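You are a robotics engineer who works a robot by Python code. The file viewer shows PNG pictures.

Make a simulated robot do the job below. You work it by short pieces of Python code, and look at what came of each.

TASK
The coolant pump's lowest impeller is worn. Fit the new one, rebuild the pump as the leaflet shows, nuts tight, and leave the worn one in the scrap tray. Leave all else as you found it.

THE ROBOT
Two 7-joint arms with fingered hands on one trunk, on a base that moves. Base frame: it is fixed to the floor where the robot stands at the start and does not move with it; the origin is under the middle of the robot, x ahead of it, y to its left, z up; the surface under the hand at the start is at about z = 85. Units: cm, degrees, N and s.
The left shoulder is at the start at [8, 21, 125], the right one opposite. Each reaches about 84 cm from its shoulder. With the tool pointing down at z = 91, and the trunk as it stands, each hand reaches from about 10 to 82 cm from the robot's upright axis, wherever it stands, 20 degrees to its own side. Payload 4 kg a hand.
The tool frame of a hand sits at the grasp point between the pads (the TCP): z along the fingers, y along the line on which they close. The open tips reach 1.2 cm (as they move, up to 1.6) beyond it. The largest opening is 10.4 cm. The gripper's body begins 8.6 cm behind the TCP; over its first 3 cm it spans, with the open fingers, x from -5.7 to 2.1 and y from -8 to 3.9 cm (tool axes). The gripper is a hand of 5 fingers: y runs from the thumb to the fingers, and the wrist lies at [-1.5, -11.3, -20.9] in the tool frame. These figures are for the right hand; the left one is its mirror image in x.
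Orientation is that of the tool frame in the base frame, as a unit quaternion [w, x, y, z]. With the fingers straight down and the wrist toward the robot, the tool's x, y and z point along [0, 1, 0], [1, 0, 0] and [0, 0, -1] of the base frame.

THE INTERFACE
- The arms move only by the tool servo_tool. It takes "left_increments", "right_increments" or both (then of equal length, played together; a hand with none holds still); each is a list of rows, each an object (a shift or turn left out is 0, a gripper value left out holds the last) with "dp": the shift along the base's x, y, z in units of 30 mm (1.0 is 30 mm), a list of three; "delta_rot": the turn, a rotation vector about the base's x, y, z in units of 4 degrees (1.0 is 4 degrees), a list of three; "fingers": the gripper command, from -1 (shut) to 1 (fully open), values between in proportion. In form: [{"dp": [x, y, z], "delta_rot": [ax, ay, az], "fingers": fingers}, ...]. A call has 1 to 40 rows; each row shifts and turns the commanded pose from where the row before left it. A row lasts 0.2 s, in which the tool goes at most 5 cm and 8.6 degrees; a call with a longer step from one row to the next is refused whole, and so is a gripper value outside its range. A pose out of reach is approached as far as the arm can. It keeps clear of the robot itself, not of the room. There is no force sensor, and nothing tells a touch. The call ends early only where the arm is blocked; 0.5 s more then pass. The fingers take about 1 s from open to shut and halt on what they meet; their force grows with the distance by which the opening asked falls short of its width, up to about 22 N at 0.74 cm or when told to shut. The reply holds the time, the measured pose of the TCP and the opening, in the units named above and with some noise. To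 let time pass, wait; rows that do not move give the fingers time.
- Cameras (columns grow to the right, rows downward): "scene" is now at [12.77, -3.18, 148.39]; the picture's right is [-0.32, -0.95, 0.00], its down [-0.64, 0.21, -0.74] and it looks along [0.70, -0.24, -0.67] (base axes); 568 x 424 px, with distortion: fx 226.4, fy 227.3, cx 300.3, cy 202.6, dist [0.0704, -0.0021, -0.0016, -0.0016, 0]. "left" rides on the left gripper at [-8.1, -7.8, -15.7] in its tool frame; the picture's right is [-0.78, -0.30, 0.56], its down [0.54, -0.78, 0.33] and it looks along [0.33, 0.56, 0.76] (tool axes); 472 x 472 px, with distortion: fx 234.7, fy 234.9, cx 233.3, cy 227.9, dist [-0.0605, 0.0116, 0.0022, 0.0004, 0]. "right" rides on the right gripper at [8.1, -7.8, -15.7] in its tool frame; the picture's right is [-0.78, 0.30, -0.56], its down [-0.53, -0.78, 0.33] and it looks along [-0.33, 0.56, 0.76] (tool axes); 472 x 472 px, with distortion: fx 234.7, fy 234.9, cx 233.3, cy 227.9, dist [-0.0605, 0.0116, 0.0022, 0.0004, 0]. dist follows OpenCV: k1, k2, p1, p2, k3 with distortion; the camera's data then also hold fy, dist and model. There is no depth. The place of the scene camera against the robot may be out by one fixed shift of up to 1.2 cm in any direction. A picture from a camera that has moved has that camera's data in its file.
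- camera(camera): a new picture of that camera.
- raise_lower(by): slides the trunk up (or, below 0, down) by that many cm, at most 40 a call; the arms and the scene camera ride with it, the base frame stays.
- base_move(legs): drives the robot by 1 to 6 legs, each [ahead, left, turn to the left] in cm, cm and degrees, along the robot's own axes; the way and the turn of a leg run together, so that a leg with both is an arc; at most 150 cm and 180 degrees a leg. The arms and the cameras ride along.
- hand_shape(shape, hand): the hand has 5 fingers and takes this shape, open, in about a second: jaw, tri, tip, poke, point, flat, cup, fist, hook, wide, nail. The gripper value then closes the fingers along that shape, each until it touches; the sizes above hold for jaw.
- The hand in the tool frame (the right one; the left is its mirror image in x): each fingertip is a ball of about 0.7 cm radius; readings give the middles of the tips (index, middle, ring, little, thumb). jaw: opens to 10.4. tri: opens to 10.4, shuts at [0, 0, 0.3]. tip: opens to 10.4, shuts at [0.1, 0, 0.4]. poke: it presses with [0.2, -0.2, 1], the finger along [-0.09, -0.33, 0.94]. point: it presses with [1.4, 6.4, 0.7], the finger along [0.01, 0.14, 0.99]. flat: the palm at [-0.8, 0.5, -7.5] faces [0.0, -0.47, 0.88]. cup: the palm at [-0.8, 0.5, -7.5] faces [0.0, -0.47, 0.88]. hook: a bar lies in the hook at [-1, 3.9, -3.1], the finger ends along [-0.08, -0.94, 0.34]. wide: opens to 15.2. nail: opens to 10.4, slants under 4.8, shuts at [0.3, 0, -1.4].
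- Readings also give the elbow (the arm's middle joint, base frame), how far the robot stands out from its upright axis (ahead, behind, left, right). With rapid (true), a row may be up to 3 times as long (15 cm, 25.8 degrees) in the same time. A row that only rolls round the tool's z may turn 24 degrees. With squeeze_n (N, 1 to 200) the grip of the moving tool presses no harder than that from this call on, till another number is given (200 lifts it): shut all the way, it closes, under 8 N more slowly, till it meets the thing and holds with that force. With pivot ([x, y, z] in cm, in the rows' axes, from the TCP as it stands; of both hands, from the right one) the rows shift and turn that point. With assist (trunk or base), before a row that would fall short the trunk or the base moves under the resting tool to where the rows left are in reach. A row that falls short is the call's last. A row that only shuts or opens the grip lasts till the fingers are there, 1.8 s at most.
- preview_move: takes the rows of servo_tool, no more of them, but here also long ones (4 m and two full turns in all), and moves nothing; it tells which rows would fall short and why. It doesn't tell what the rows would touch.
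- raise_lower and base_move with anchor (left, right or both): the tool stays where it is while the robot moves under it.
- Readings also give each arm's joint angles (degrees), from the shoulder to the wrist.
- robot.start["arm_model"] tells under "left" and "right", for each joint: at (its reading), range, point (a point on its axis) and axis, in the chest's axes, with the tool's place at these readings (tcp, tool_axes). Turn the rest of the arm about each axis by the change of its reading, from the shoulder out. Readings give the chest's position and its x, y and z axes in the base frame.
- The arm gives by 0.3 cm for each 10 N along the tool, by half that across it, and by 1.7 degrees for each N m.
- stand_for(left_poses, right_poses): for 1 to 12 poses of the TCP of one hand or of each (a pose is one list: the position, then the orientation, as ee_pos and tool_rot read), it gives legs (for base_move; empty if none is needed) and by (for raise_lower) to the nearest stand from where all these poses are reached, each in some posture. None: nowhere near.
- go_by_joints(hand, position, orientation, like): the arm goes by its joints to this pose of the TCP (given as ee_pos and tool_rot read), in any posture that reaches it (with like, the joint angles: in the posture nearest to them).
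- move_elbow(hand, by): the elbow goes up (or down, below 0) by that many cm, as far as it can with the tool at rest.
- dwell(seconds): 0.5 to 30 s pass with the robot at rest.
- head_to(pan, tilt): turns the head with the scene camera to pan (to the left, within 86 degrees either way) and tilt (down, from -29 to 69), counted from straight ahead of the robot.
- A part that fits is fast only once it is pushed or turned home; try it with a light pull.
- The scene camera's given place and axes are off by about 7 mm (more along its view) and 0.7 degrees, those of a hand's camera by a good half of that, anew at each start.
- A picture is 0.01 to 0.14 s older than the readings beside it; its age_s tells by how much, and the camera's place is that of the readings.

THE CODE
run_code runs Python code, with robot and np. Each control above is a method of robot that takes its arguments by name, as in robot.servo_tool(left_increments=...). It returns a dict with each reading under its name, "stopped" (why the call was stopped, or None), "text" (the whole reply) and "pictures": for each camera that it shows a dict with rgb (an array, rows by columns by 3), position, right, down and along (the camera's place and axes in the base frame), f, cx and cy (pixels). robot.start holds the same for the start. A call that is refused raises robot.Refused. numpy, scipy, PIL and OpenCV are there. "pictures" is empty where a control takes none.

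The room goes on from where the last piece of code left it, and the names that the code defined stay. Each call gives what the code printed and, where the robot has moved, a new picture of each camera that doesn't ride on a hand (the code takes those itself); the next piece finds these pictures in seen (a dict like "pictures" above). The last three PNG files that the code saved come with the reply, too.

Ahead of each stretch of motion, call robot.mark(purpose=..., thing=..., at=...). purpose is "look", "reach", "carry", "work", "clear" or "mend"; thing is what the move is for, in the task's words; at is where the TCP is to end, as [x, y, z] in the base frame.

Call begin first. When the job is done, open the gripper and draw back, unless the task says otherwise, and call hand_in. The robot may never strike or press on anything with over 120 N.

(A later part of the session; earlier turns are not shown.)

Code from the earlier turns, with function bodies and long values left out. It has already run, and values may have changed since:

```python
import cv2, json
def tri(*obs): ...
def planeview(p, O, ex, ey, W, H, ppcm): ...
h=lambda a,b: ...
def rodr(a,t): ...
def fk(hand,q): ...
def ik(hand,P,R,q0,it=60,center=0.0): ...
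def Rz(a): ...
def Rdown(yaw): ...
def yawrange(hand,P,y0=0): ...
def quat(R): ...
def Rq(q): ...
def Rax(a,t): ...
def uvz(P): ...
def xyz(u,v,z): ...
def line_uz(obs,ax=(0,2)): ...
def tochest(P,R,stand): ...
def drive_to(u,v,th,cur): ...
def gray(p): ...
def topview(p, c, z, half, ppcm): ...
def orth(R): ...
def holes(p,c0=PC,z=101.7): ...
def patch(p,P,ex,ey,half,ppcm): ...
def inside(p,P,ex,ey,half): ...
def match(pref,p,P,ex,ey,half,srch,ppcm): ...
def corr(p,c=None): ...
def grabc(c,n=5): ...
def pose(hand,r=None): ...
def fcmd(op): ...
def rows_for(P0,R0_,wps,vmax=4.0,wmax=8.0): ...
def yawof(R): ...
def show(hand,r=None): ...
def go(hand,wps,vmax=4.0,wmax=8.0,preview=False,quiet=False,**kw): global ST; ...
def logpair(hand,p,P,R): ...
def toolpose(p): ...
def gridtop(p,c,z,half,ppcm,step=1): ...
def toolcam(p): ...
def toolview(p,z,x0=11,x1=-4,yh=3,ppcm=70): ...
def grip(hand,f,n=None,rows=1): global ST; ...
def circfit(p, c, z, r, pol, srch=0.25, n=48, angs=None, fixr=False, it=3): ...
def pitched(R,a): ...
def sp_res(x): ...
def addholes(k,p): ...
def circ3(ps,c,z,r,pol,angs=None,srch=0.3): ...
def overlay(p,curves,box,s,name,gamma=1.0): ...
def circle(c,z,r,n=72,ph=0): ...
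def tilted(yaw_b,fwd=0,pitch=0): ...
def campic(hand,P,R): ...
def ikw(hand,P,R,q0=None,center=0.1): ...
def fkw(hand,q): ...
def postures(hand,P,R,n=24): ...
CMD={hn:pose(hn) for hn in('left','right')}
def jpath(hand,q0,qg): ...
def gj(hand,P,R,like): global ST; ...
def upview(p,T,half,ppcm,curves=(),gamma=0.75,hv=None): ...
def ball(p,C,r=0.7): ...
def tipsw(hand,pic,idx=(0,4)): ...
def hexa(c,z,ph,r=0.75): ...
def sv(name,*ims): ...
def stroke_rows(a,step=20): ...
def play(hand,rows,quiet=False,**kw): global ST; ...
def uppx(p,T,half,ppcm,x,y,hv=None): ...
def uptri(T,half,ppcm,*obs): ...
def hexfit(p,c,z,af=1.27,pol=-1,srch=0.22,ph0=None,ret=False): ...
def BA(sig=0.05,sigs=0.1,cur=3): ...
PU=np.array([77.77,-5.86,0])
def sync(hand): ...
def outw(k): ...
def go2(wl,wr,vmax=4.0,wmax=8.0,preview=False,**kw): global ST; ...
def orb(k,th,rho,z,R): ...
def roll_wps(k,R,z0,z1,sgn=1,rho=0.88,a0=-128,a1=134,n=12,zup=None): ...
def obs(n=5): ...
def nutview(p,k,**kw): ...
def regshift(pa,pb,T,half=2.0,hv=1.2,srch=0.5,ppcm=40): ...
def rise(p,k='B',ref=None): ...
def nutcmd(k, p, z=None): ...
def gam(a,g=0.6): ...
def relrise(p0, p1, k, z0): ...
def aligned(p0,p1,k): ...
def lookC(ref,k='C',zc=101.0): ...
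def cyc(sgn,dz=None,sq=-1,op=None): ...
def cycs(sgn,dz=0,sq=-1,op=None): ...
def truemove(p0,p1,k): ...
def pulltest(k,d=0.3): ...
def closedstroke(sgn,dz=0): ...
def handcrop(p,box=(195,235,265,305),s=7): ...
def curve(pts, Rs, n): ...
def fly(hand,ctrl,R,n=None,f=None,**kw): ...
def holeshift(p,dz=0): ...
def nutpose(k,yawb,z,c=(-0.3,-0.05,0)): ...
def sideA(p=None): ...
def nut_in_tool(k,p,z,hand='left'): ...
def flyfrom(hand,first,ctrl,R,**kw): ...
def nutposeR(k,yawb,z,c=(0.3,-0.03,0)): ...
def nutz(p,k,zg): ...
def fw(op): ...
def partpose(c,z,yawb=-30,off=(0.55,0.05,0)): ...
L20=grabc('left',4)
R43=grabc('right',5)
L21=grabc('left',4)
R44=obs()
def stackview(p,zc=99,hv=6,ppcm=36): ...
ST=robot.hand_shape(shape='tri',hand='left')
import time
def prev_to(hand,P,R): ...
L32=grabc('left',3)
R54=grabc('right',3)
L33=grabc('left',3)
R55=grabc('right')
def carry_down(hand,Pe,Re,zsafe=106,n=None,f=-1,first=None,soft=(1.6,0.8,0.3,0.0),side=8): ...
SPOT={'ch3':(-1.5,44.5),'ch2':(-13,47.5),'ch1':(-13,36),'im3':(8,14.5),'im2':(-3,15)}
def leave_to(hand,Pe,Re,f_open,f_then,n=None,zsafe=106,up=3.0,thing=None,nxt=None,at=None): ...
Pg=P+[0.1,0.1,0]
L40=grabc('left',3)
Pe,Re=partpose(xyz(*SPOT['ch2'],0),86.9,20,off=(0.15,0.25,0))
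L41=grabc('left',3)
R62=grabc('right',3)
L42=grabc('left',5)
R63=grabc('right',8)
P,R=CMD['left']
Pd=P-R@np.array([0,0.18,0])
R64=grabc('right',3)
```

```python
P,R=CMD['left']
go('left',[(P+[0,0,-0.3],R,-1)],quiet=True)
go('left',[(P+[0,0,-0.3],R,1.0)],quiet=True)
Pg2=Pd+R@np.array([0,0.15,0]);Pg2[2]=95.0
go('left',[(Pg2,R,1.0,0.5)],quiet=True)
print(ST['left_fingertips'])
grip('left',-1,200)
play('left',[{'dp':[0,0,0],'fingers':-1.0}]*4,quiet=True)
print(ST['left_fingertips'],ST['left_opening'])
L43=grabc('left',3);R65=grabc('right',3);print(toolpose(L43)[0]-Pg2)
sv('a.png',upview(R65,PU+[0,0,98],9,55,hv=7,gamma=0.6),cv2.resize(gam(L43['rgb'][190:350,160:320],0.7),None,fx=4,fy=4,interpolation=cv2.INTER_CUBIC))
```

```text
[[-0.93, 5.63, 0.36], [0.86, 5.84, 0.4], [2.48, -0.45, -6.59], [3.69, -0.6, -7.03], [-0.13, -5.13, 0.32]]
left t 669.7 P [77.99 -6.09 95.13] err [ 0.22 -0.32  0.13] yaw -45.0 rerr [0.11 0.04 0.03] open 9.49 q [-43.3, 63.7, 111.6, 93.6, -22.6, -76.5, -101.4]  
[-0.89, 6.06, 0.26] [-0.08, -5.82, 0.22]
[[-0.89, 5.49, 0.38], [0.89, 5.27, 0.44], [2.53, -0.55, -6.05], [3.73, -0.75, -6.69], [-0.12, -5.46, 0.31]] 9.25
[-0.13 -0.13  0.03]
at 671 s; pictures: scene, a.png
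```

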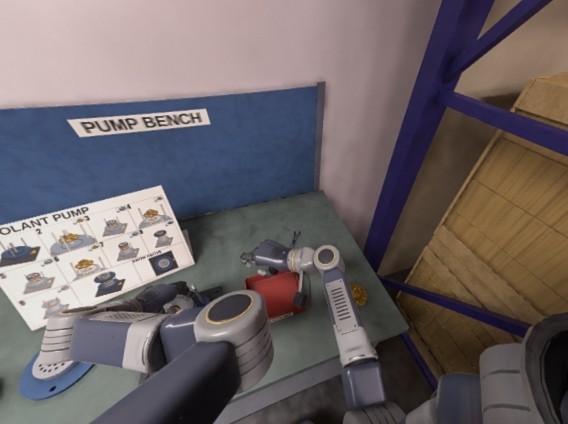

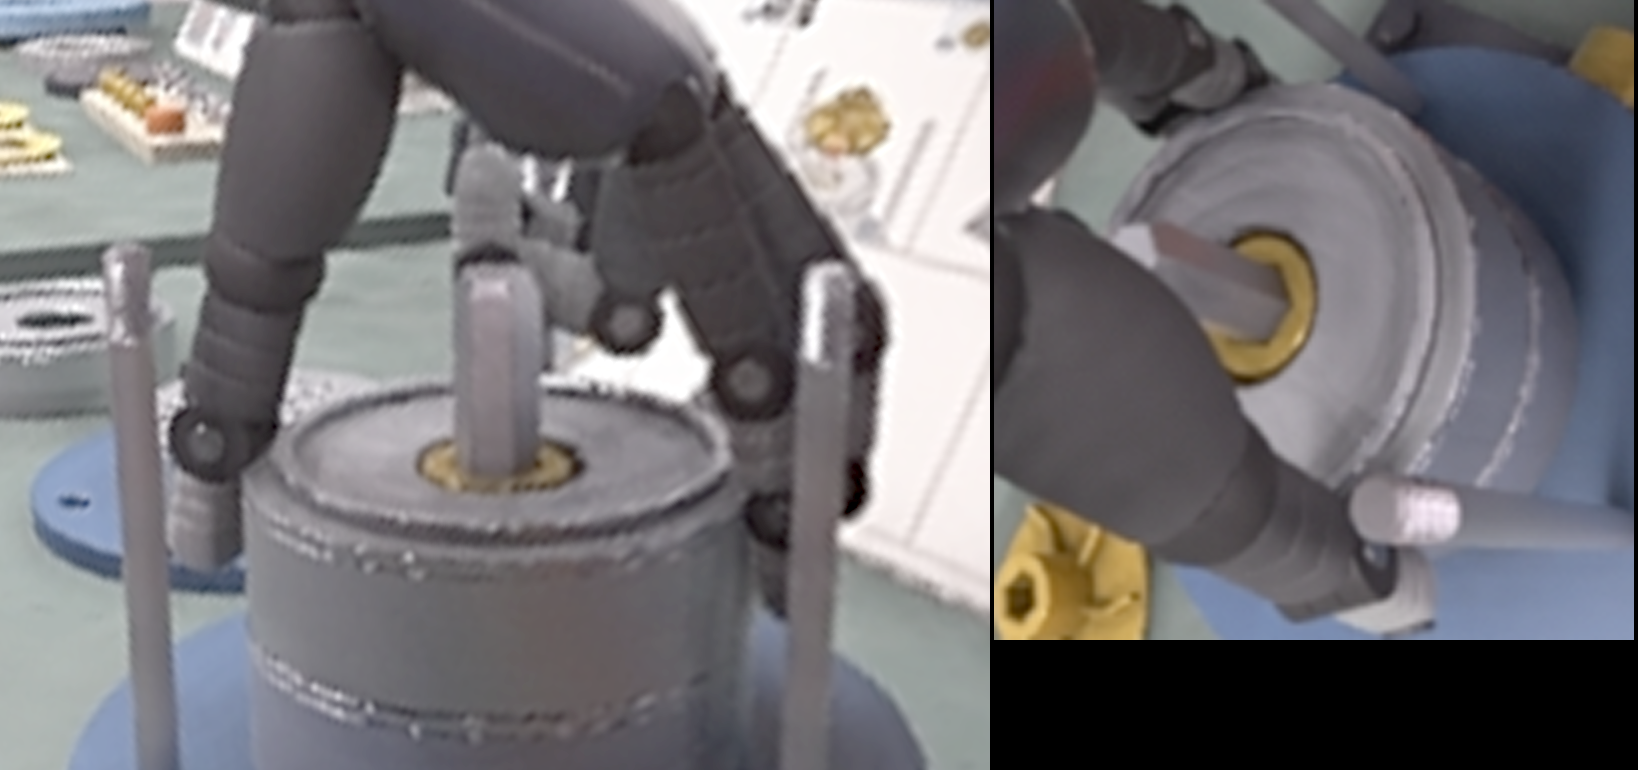

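```python
P,R=CMD['left']
robot.mark(purpose='carry',thing='middle chamber',at=[float(a) for a in Pe])
play('left',[{'dp':[0,0,0],'fingers':-1.0}]*2,quiet=True);print(ST['left_fingertips'],ST['left_opening'])
go('left',[(P+[0,0,0.6],R,-1,0.3),(P+[0,0,2.6],R,-1,1.0),(P+[0,0,6],R,-1,1.7)],quiet=True)
print(ST['left_fingertips'],ST['left_opening'])
L44=grabc('left',3);R66=grabc('right',3)
sv('a.png',upview(R66,PU+[0,0,99],9,50,hv=8,gamma=0.7),cv2.resize(gam(L44['rgb'][170:380,140:360],0.7),None,fx=3,fy=3,interpolation=cv2.INTER_CUBIC))
```

```text
[[-1.02, 5.48, 0.38], [0.89, 5.19, 0.4], [2.51, -0.48, -6.32], [3.71, -0.62, -6.95], [-0.12, -5.46, 0.31]] 9.27
[[-0.87, 3.98, 0.43], [0.9, 2.79, 0.38], [2.54, -0.68, -5.79], [3.57, -0.81, -6.26], [0.08, -1.72, 0.33]] 4.01
at 675 s; pictures: scene, a.png
```

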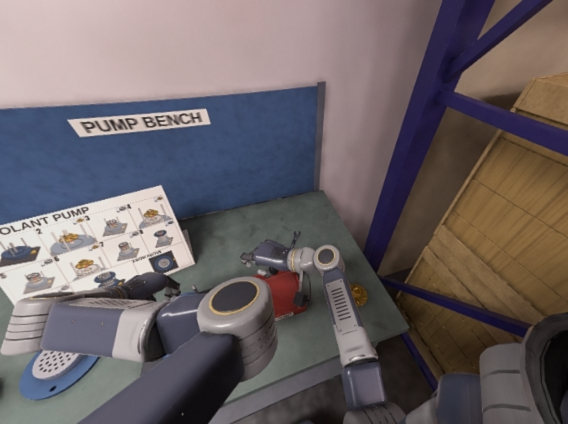

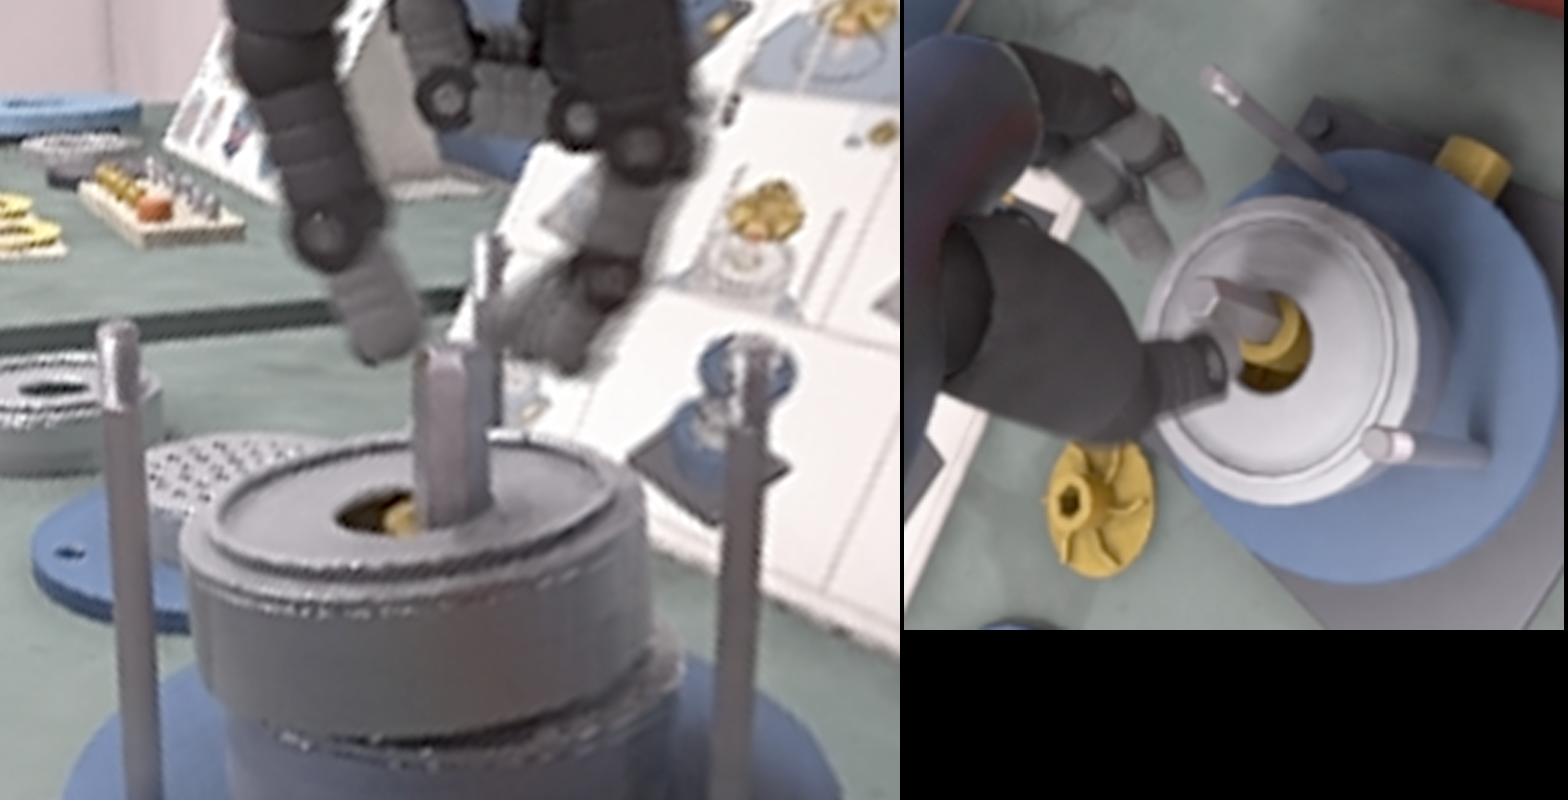

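```python
def handview(p,P,half=8.5,ppcm=42):
    return upview(p,np.array(P)+[0,0,3.5],half,ppcm,hv=7,gamma=0.55)
a=[handview(R43,toolpose(L20)[0]),handview(R44,toolpose(L21)[0])]
b=[handview(R54,toolpose(L32)[0]),handview(R55,toolpose(L33)[0])]
sv('a.png',np.vstack(a),np.vstack(b))
L45=grabc('left');R67=grabc('right')
sv('b.png',upview(R67,PU+[0,0,98],9,50,hv=8,gamma=0.7),gam(gridtop(L45,PU,96.7,7,55),0.8))
```

```text
at 675 s; pictures: a.png, b.png
```

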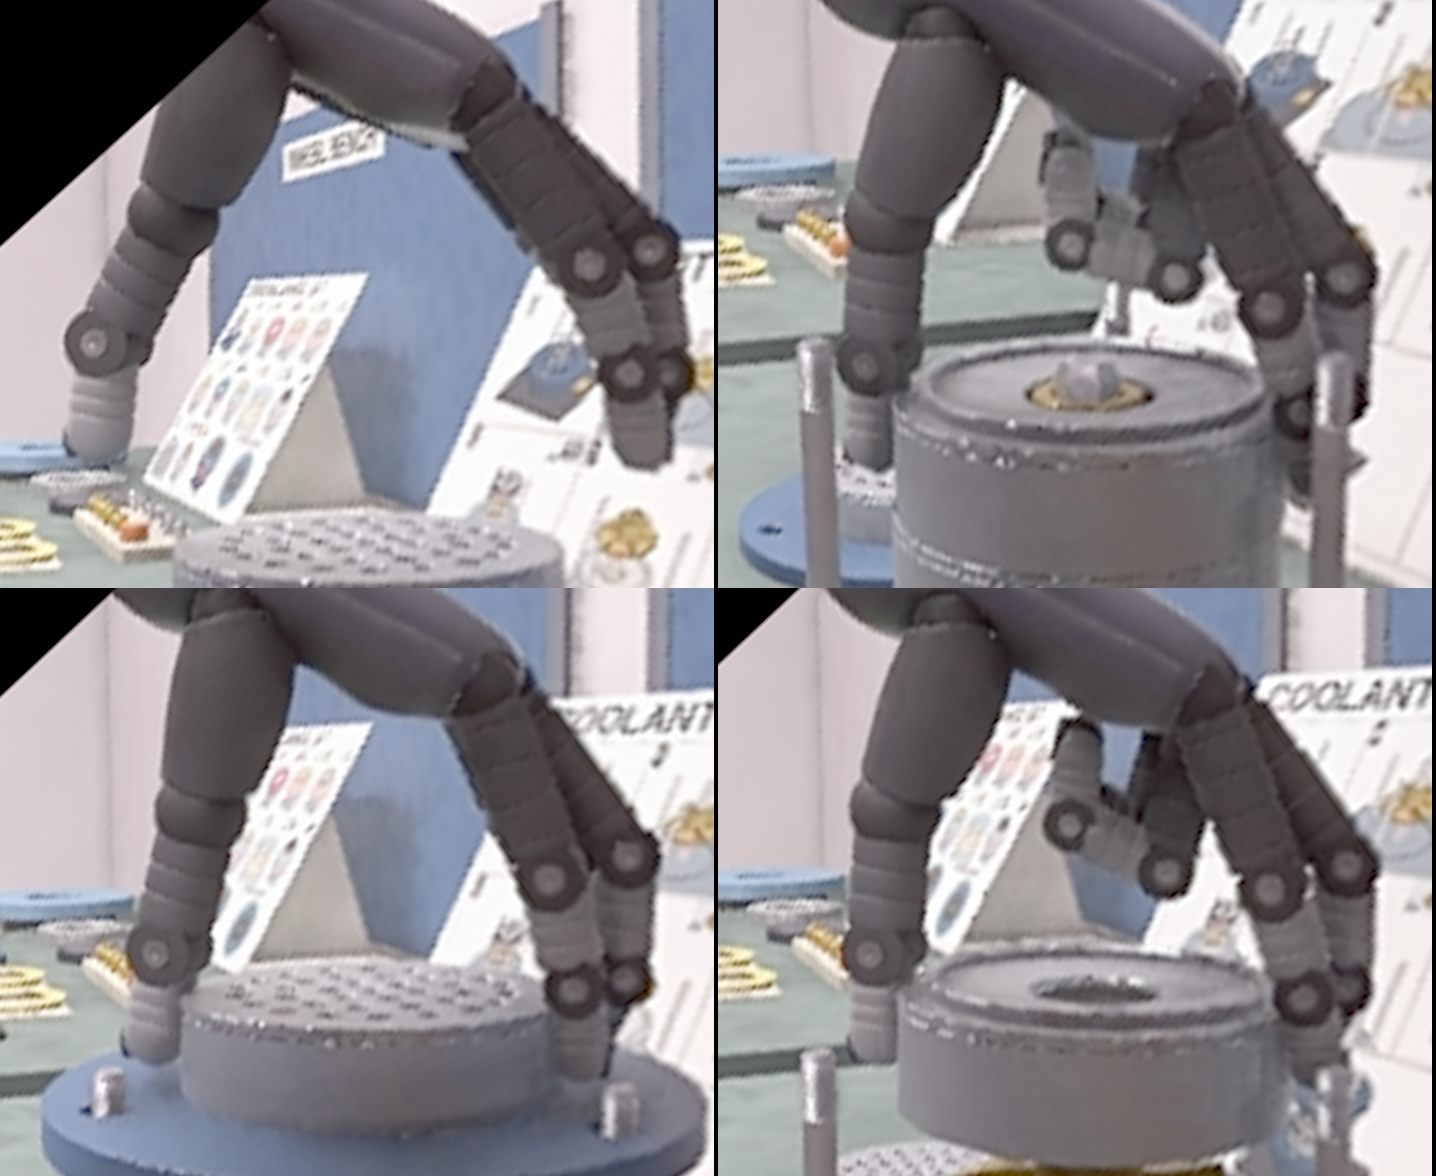

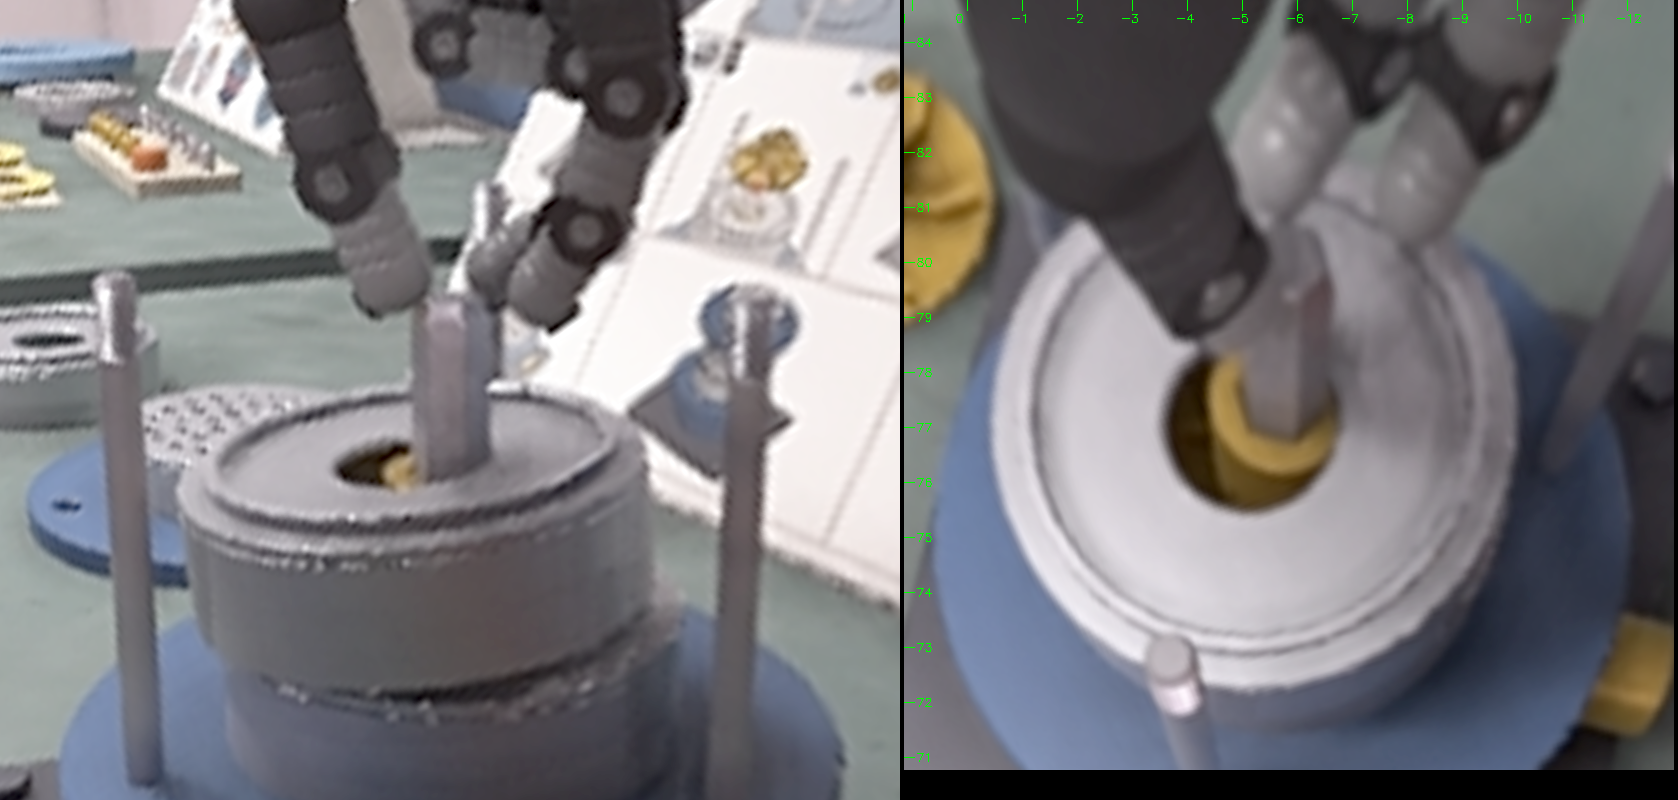

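```python
def pick_pose(ctop,depth,yawb,fwd,off=(0.15,0.0),cfwd=0):
    # ctop: centre of the part's top face; cfwd: the part's own tilt
    R=tilted(yawb,fwd);ax=tilted(yawb,cfwd)[:,2]
    return np.array(ctop,float)+depth*ax-R@np.array([off[0],off[1],0]),R
Pc,Rc=toolpose(L45);dcam=Pc-CMD['left'][0];print(dcam)
Pg,Rg=pick_pose([77.03,-5.2,96.75],1.12,-30,2.5,off=(0.15,0.03),cfwd=6)
Pg=Pg-dcam*[1,1,0.5]
robot.mark(purpose='mend',thing='middle chamber',at=[float(a) for a in Pg])
P,R=CMD['left']
go('left',[(P+[0,0,0.3],R,1.0),(P+[0,0,0.3],R,1.0),(P+[0,0,0.3],R,1.0),(Pg+[0,0,4.5],Rg,1.0),(Pg+[0,0,2.8],Rg,1.0)])
print(ST['left_fingertips'])
L46=grabc('left');R68=grabc('right');Pc,Rc=toolpose(L46);print(Pc-CMD['left'][0])
c=circfit(L46,[77.03,-5.2],96.75,1.59,1,srch=0.25,angs=np.arange(60,250,8));print(c,Rc.T@(c[0]+1.12*tilted(-30,6)[:,2]-(Pc-[0,0,2.8])))
sv('a.png',upview(R68,PU+[0,0,99],9,50,hv=7,gamma=0.6),gam(gridtop(L46,PU,96.75,7,55),0.8))
```

```text
[-0.23  0.15 -0.15]
left t 676.4 P [77.34 -5.69 98.32] err [ 0.12 -0.17 -0.19] yaw -45.1 rerr [-0.15  0.1  -0.08] open 9.63 q [-43.7, 66.0, 110.6, 99.6, -22.1, -82.0, -102.8]  
[[-0.96, 5.94, 0.38], [0.98, 5.87, 0.46], [2.48, -0.7, -5.52], [3.57, -0.79, -6.11], [-0.03, -6.01, 0.16]]
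[-0.17 -0.05 -0.24]
(array([76.86, -5.18, 96.75]), np.float64(1.5563847367884265), np.float64(0.008293124546379982), 24) [ 0.14 -0.29 -0.18]
at 679 s; pictures: scene, a.png
```

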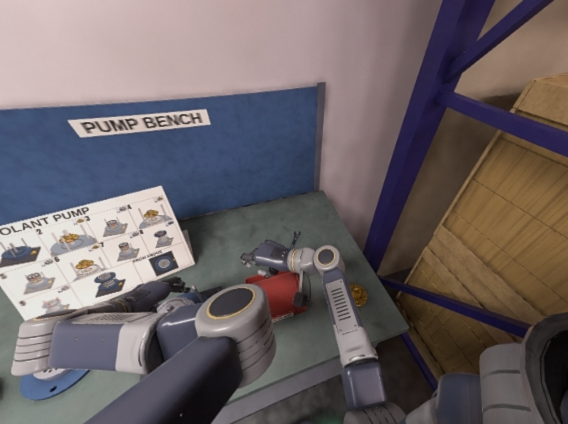

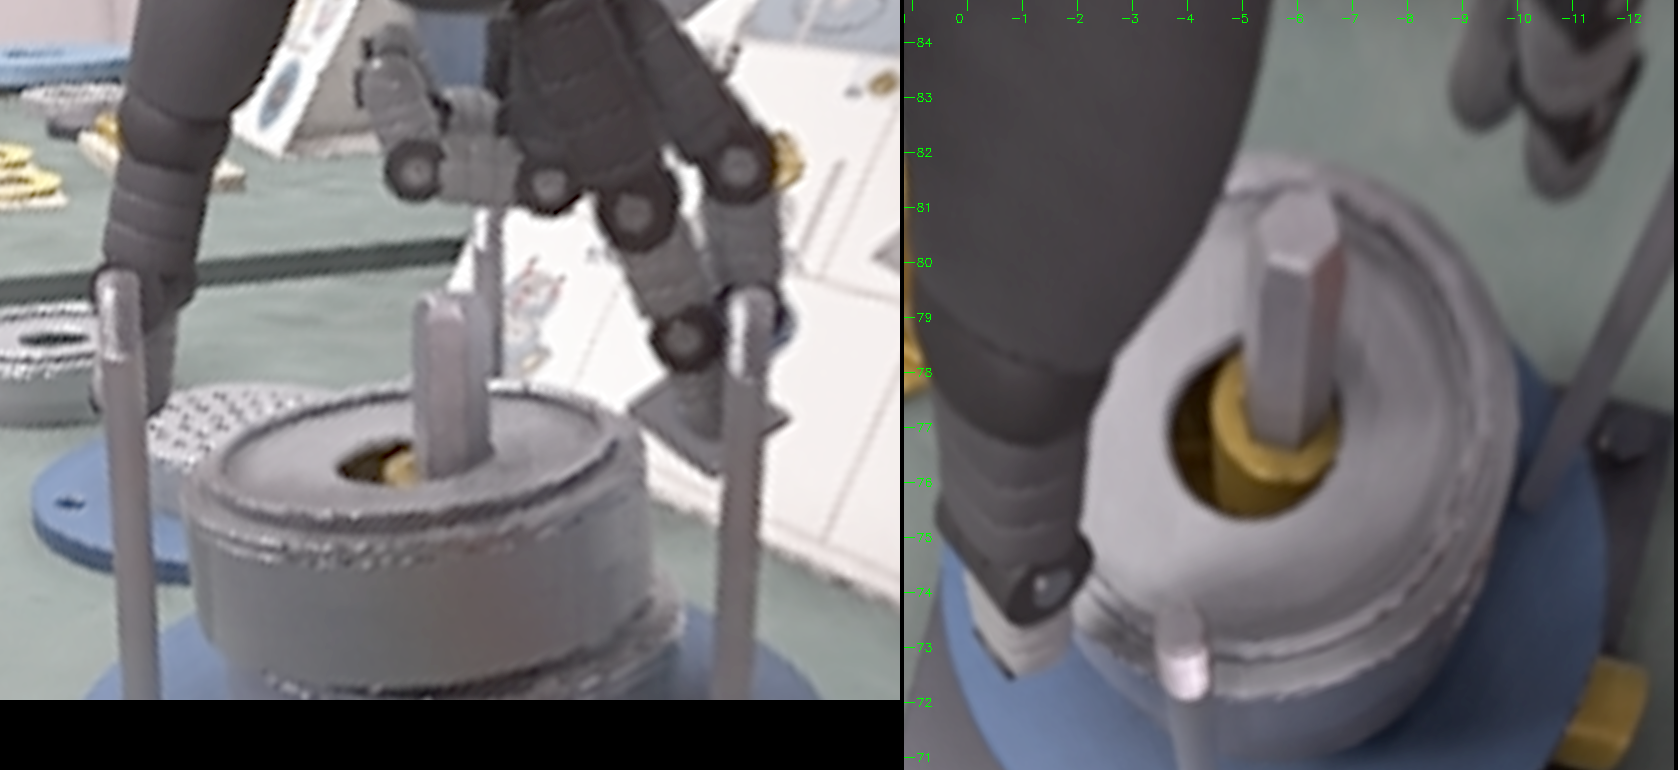

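```python
Pg=Pg+Rg@np.array([0,-0.3,0])*[1,1,0]+[0,0,0.12]
go('left',[(Pg+[0,0,1.8],Rg,1.0),(Pg,Rg,1.0,0.9)],quiet=True)
print(ST['left_fingertips'])
grip('left',-1,200)
play('left',[{'dp':[0,0,0],'fingers':-1.0}]*5,quiet=True)
print(ST['left_fingertips'],ST['left_opening'])
L47=grabc('left',3);R69=grabc('right',5);print(toolpose(L47)[0]-Pg)
sv('a.png',upview(R69,PU+[0,0,97.5],8.5,70,hv=5.5,gamma=0.55),cv2.resize(gam(L47['rgb'][190:350,160:320],0.7),None,fx=4,fy=4,interpolation=cv2.INTER_CUBIC))
```

```text
[[-0.97, 5.95, 0.13], [0.98, 5.87, 0.46], [2.48, -0.7, -5.52], [3.57, -0.79, -6.11], [-0.03, -6.01, 0.16]]
left t 682.9 P [76.93 -5.27 95.76] err [-0.08  0.04 -0.07] yaw -45.1 rerr [-0.25  0.06 -0.08] open 9.22 q [-43.2, 63.4, 113.6, 96.7, -19.0, -79.7, -105.0]  
[-1.02, 5.67, 0.35] [-0.12, -5.04, 0.35]
[[-0.92, 5.51, 0.35], [0.89, 5.49, 0.38], [2.48, -0.4, -6.59], [3.69, -0.55, -6.97], [-0.12, -5.04, 0.35]] 9.18
[-0.19 -0.11 -0.12]
at 684 s; pictures: scene, a.png
```

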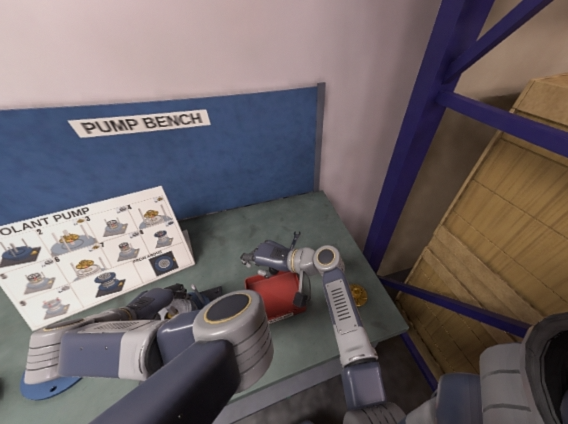

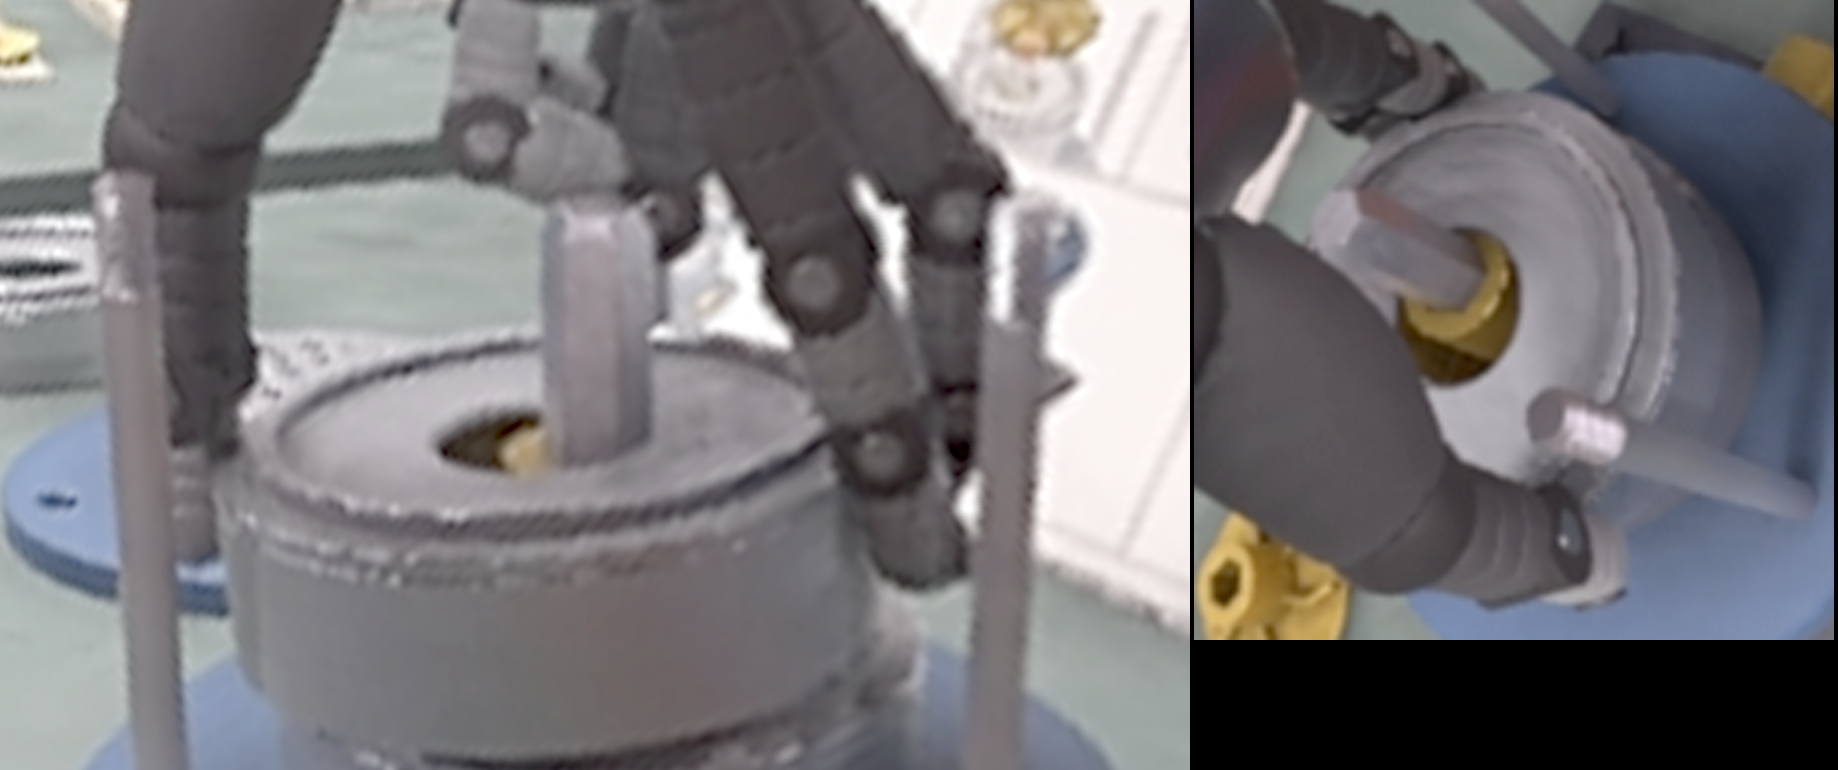

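```python
P,R=CMD['left']
Rg=tilted(-30,6.0);Pg=P+R@np.array([0,0.32,0])+[0,0,0.05]
play('left',[{'dp':[0,0,0],'fingers':1.0}]*3,quiet=True);print(ST['left_fingertips'])
go('left',[((P+Pg)/2,tilted(-30,4.2),1.0),(Pg,Rg,1.0),(Pg,Rg,1.0)],quiet=True)
print(ST['left_fingertips'])
grip('left',-1,200)
play('left',[{'dp':[0,0,0],'fingers':-1.0}]*5,quiet=True)
print(ST['left_fingertips'],ST['left_opening'])
L48=grabc('left',3);R70=grabc('right',5);print(toolpose(L48)[0]-Pg)
sv('a.png',upview(R70,PU+[0,0,97.5],8.5,70,hv=5.5,gamma=0.55),cv2.resize(gam(L48['rgb'][190:350,160:320],0.7),None,fx=4,fy=4,interpolation=cv2.INTER_CUBIC))
```

```text
[[-0.9, 6.1, 0.24], [0.92, 5.9, 0.38], [2.54, -0.65, -5.52], [3.62, -0.78, -6.14], [-0.12, -6.07, 0.12]]
[[-0.91, 5.87, 0.27], [0.92, 5.9, 0.38], [2.54, -0.65, -5.52], [3.62, -0.78, -6.14], [-0.12, -6.07, 0.12]]
left t 691.8 P [77.26 -5.43 95.74] err [ 0.03  0.1  -0.15] yaw -45.1 rerr [ 0.21  0.21 -0.14] open 9.23 q [-42.7, 62.8, 114.8, 96.9, -15.1, -80.9, -107.3]  
[-0.93, 5.57, 0.38] [0.06, -5.08, 0.24]
[[-0.93, 5.57, 0.38], [0.91, 5.4, 0.38], [2.6, -0.58, -6.5], [3.65, -0.63, -6.98], [0.06, -5.08, 0.24]] 9.33
[-0.09  0.01 -0.07]
at 693 s; pictures: scene, a.png
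```

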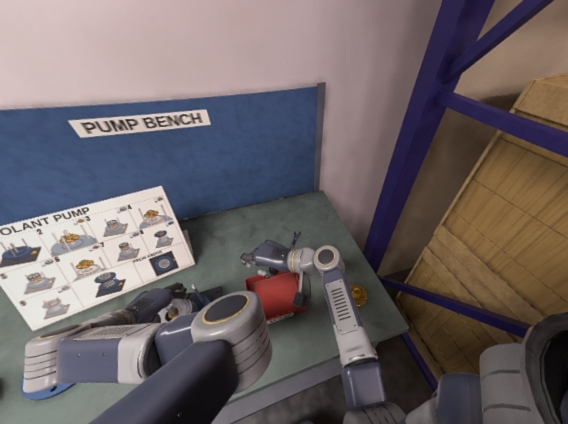

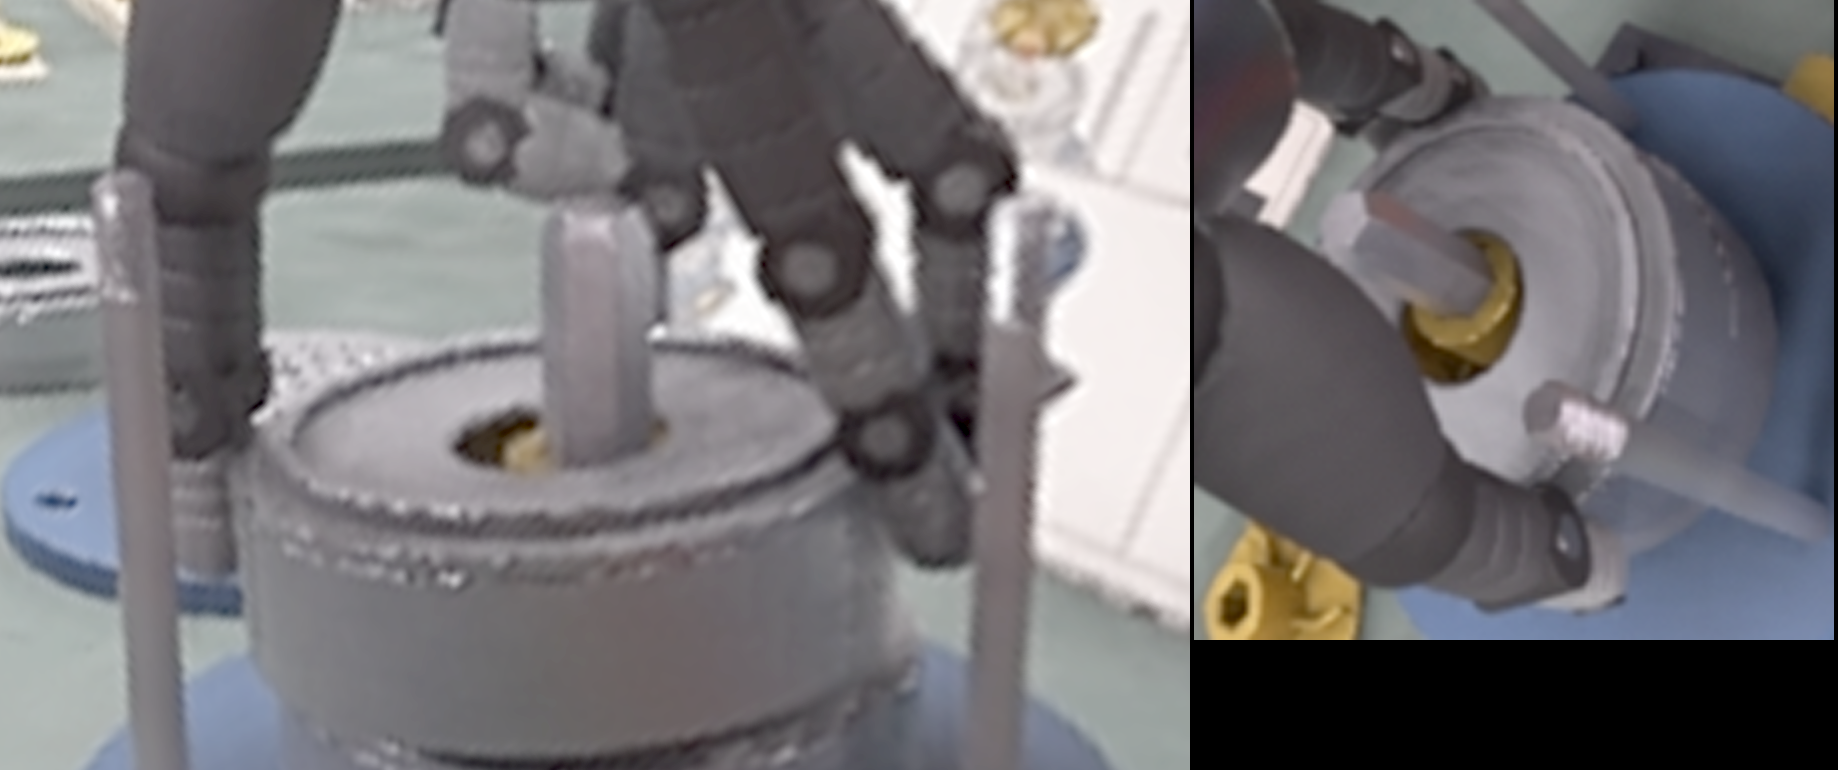

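```python
P,R=CMD['left']
play('left',[{'dp':[0,0,0],'fingers':1.0}]*2,quiet=True)
go('left',[(P+[0,0,0.8],R,1.0),(P+[0,0,3.6],R,1.0,1.5)],quiet=True)
ST=robot.hand_shape(shape='wide',hand='left');print(ST['left_fingertips'])
L49=grabc('left');R71=grabc('right');Pc,Rc=toolpose(L49);print(Pc-CMD['left'][0])
c=circfit(L49,[77.1,-5.35],96.75,1.57,1,srch=0.3,angs=np.arange(60,250,8));print(c,Rc.T@(c[0]+0.9*tilted(-30,6)[:,2]-(Pc-[0,0,3.6])))
sv('a.png',upview(R71,PU+[0,0,100],10,45,hv=7,gamma=0.6),gam(gridtop(L49,PU,96.75,7,55),0.8))
```

```text
[[-0.57, 8.18, -1.32], [1.02, 8.17, -1.19], [2.78, 7.41, -1.16], [4.76, 6.82, -2.86], [-0.04, -8.27, -1.38]]
[-0.25  0.03 -0.2 ]
(array([77.15, -5.31, 96.75]), np.float64(1.5825834194056776), np.float64(0.01480219994067622), 24) [ 0.25  0.09 -0.16]
at 701 s; pictures: scene, a.png
```

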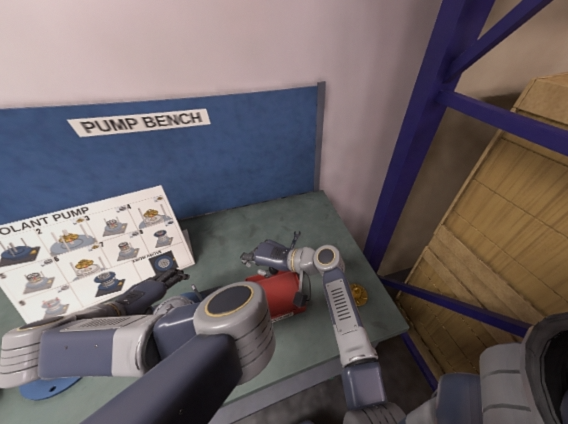

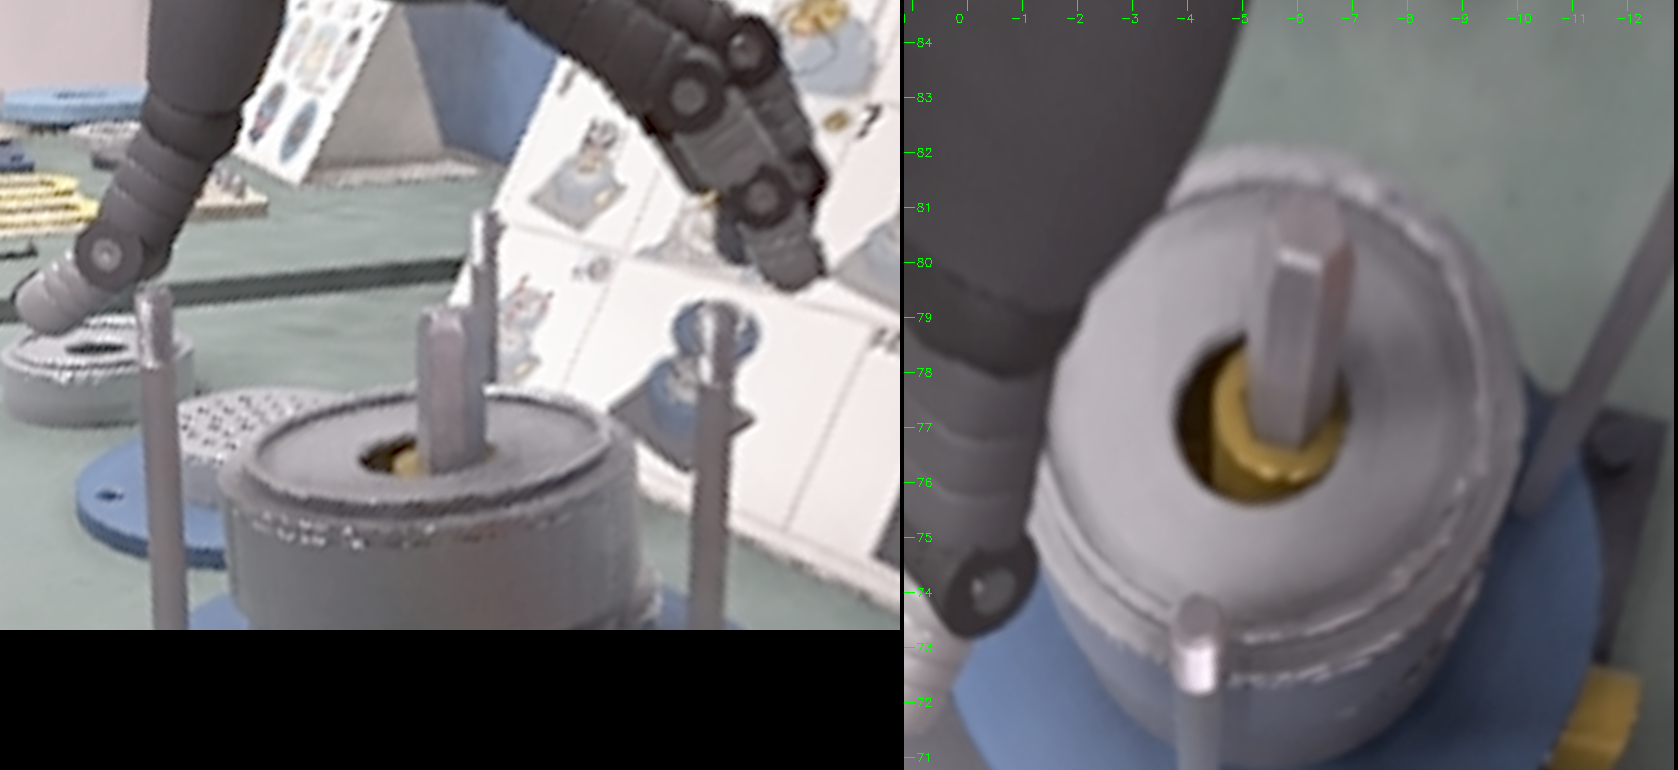

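```python
P,R=CMD['left']
Pg=P+[0,0,-3.55]+R@np.array([0.05,0,0])
go('left',[(Pg+[0,0,2.2],R,fw(11.4)),(Pg+[0,0,1.0],R,fw(11.4)),(Pg,R,fw(11.4))],quiet=True)
print(ST['left_fingertips'],ST['left_opening'])
grip('left',fw(8.5),200)
play('left',[{'dp':[0,0,0],'fingers':fw(8.5)}]*5,quiet=True)
print(ST['left_fingertips'],ST['left_opening'])
L50=grabc('left',3);R72=grabc('right',5);print(toolpose(L50)[0]-Pg)
sv('a.png',upview(R72,PU+[0,0,97.5],8.5,70,hv=5.5,gamma=0.55),cv2.resize(gam(L50['rgb'][190:350,160:320],0.7),None,fx=4,fy=4,interpolation=cv2.INTER_CUBIC))
```

```text
[[-0.64, 6.11, 0.12], [1.16, 6.4, 0.13], [2.66, 6.45, -0.17], [4.35, 6.21, -2.2], [0.05, -6.62, -0.21]] 11.59
left t 703.0 P [77.3  -5.53 95.93] err [ 0.03 -0.03 -0.01] yaw -45.3 rerr [ 0.11  0.16 -0.29] open 8.68 q [-42.6, 63.3, 114.6, 97.2, -15.6, -81.1, -107.3]  
[-0.57, 4.8, 0.4] [0.0, -5.66, 0.21]
[[-0.58, 5.0, 0.22], [1.1, 5.04, 0.42], [2.82, 4.59, 0.03], [4.25, 4.22, -1.24], [-0.06, -5.71, 0.2]] 8.91
[-0.08 -0.15  0.02]
at 704 s; pictures: scene, a.png
```

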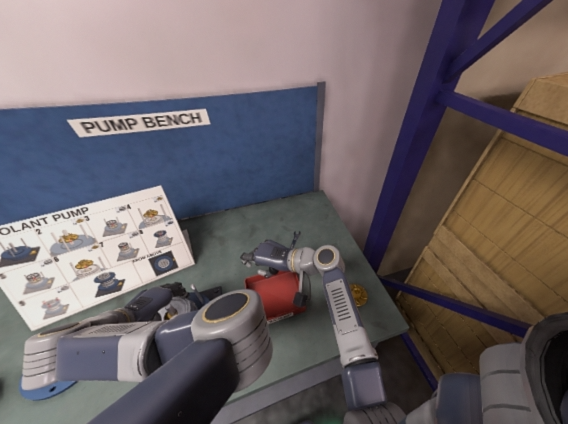

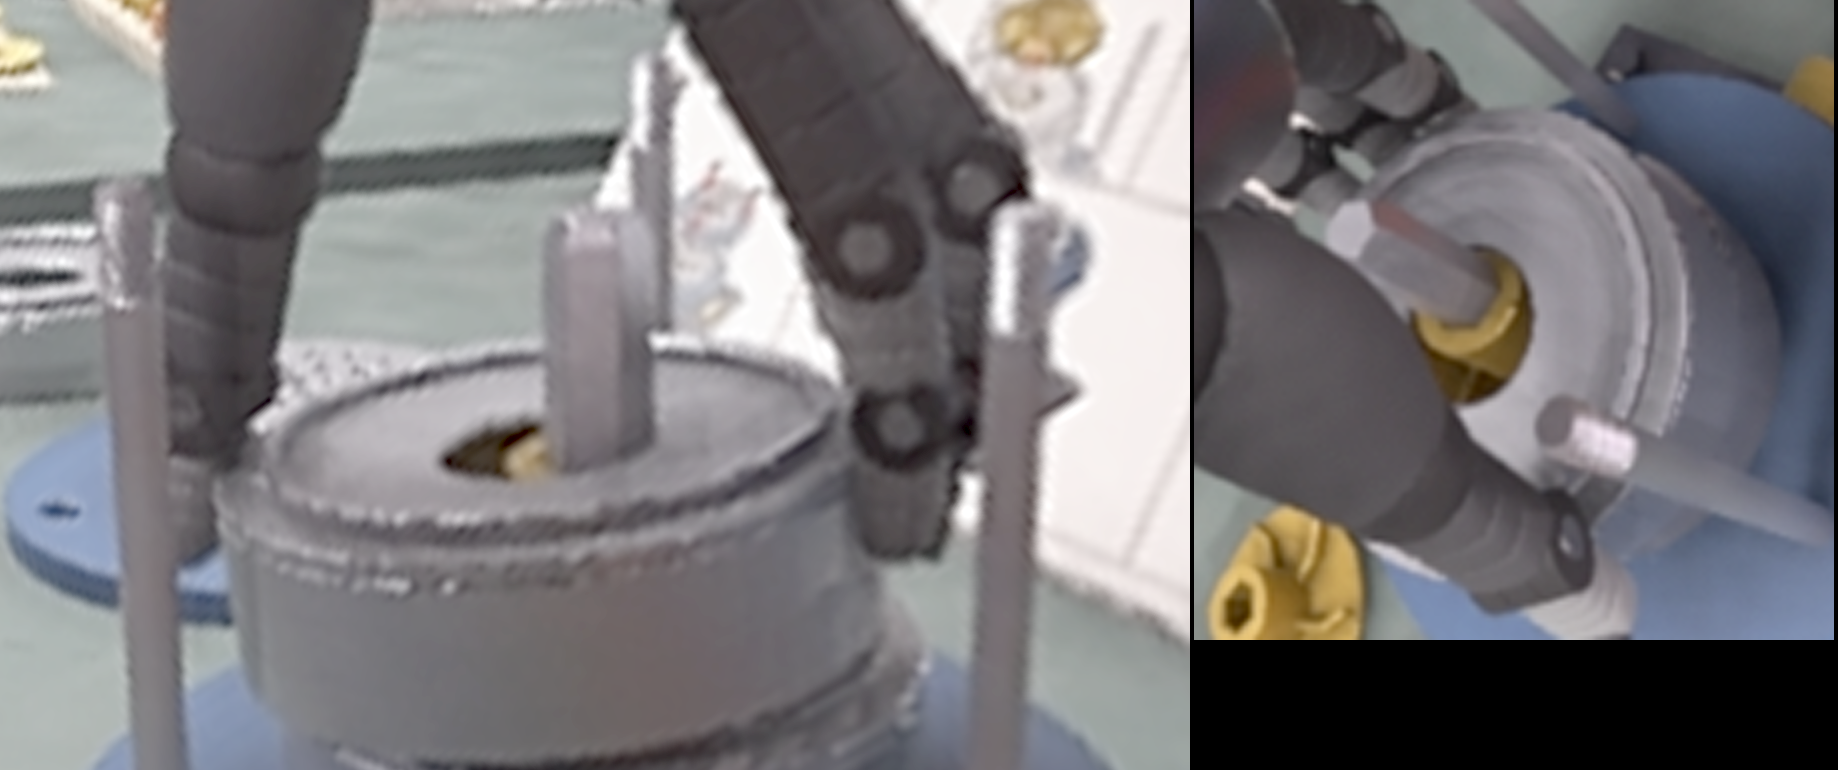

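```python
play('left',[{'dp':[0,0,0],'fingers':fw(8.5)}]*4,quiet=True,squeeze_n=11)
print(ST['left_fingertips'],ST['left_opening'])
L51=grabc('left',3);R73=grabc('right',5);print(toolpose(L51)[0]-Pg)
sv('a.png',upview(R73,PU+[0,0,97.5],8.5,70,hv=5.5,gamma=0.55),cv2.resize(gam(L51['rgb'][200:360,160:320],0.7),None,fx=4,fy=4,interpolation=cv2.INTER_CUBIC))
```

```text
[[-0.58, 5.0, 0.22], [1.1, 5.04, 0.42], [2.73, 4.65, 0.0], [4.25, 4.22, -1.24], [-0.06, -5.71, 0.2]] 8.91
[-0.07 -0.15  0.02]
at 705 s; pictures: scene, a.png
```

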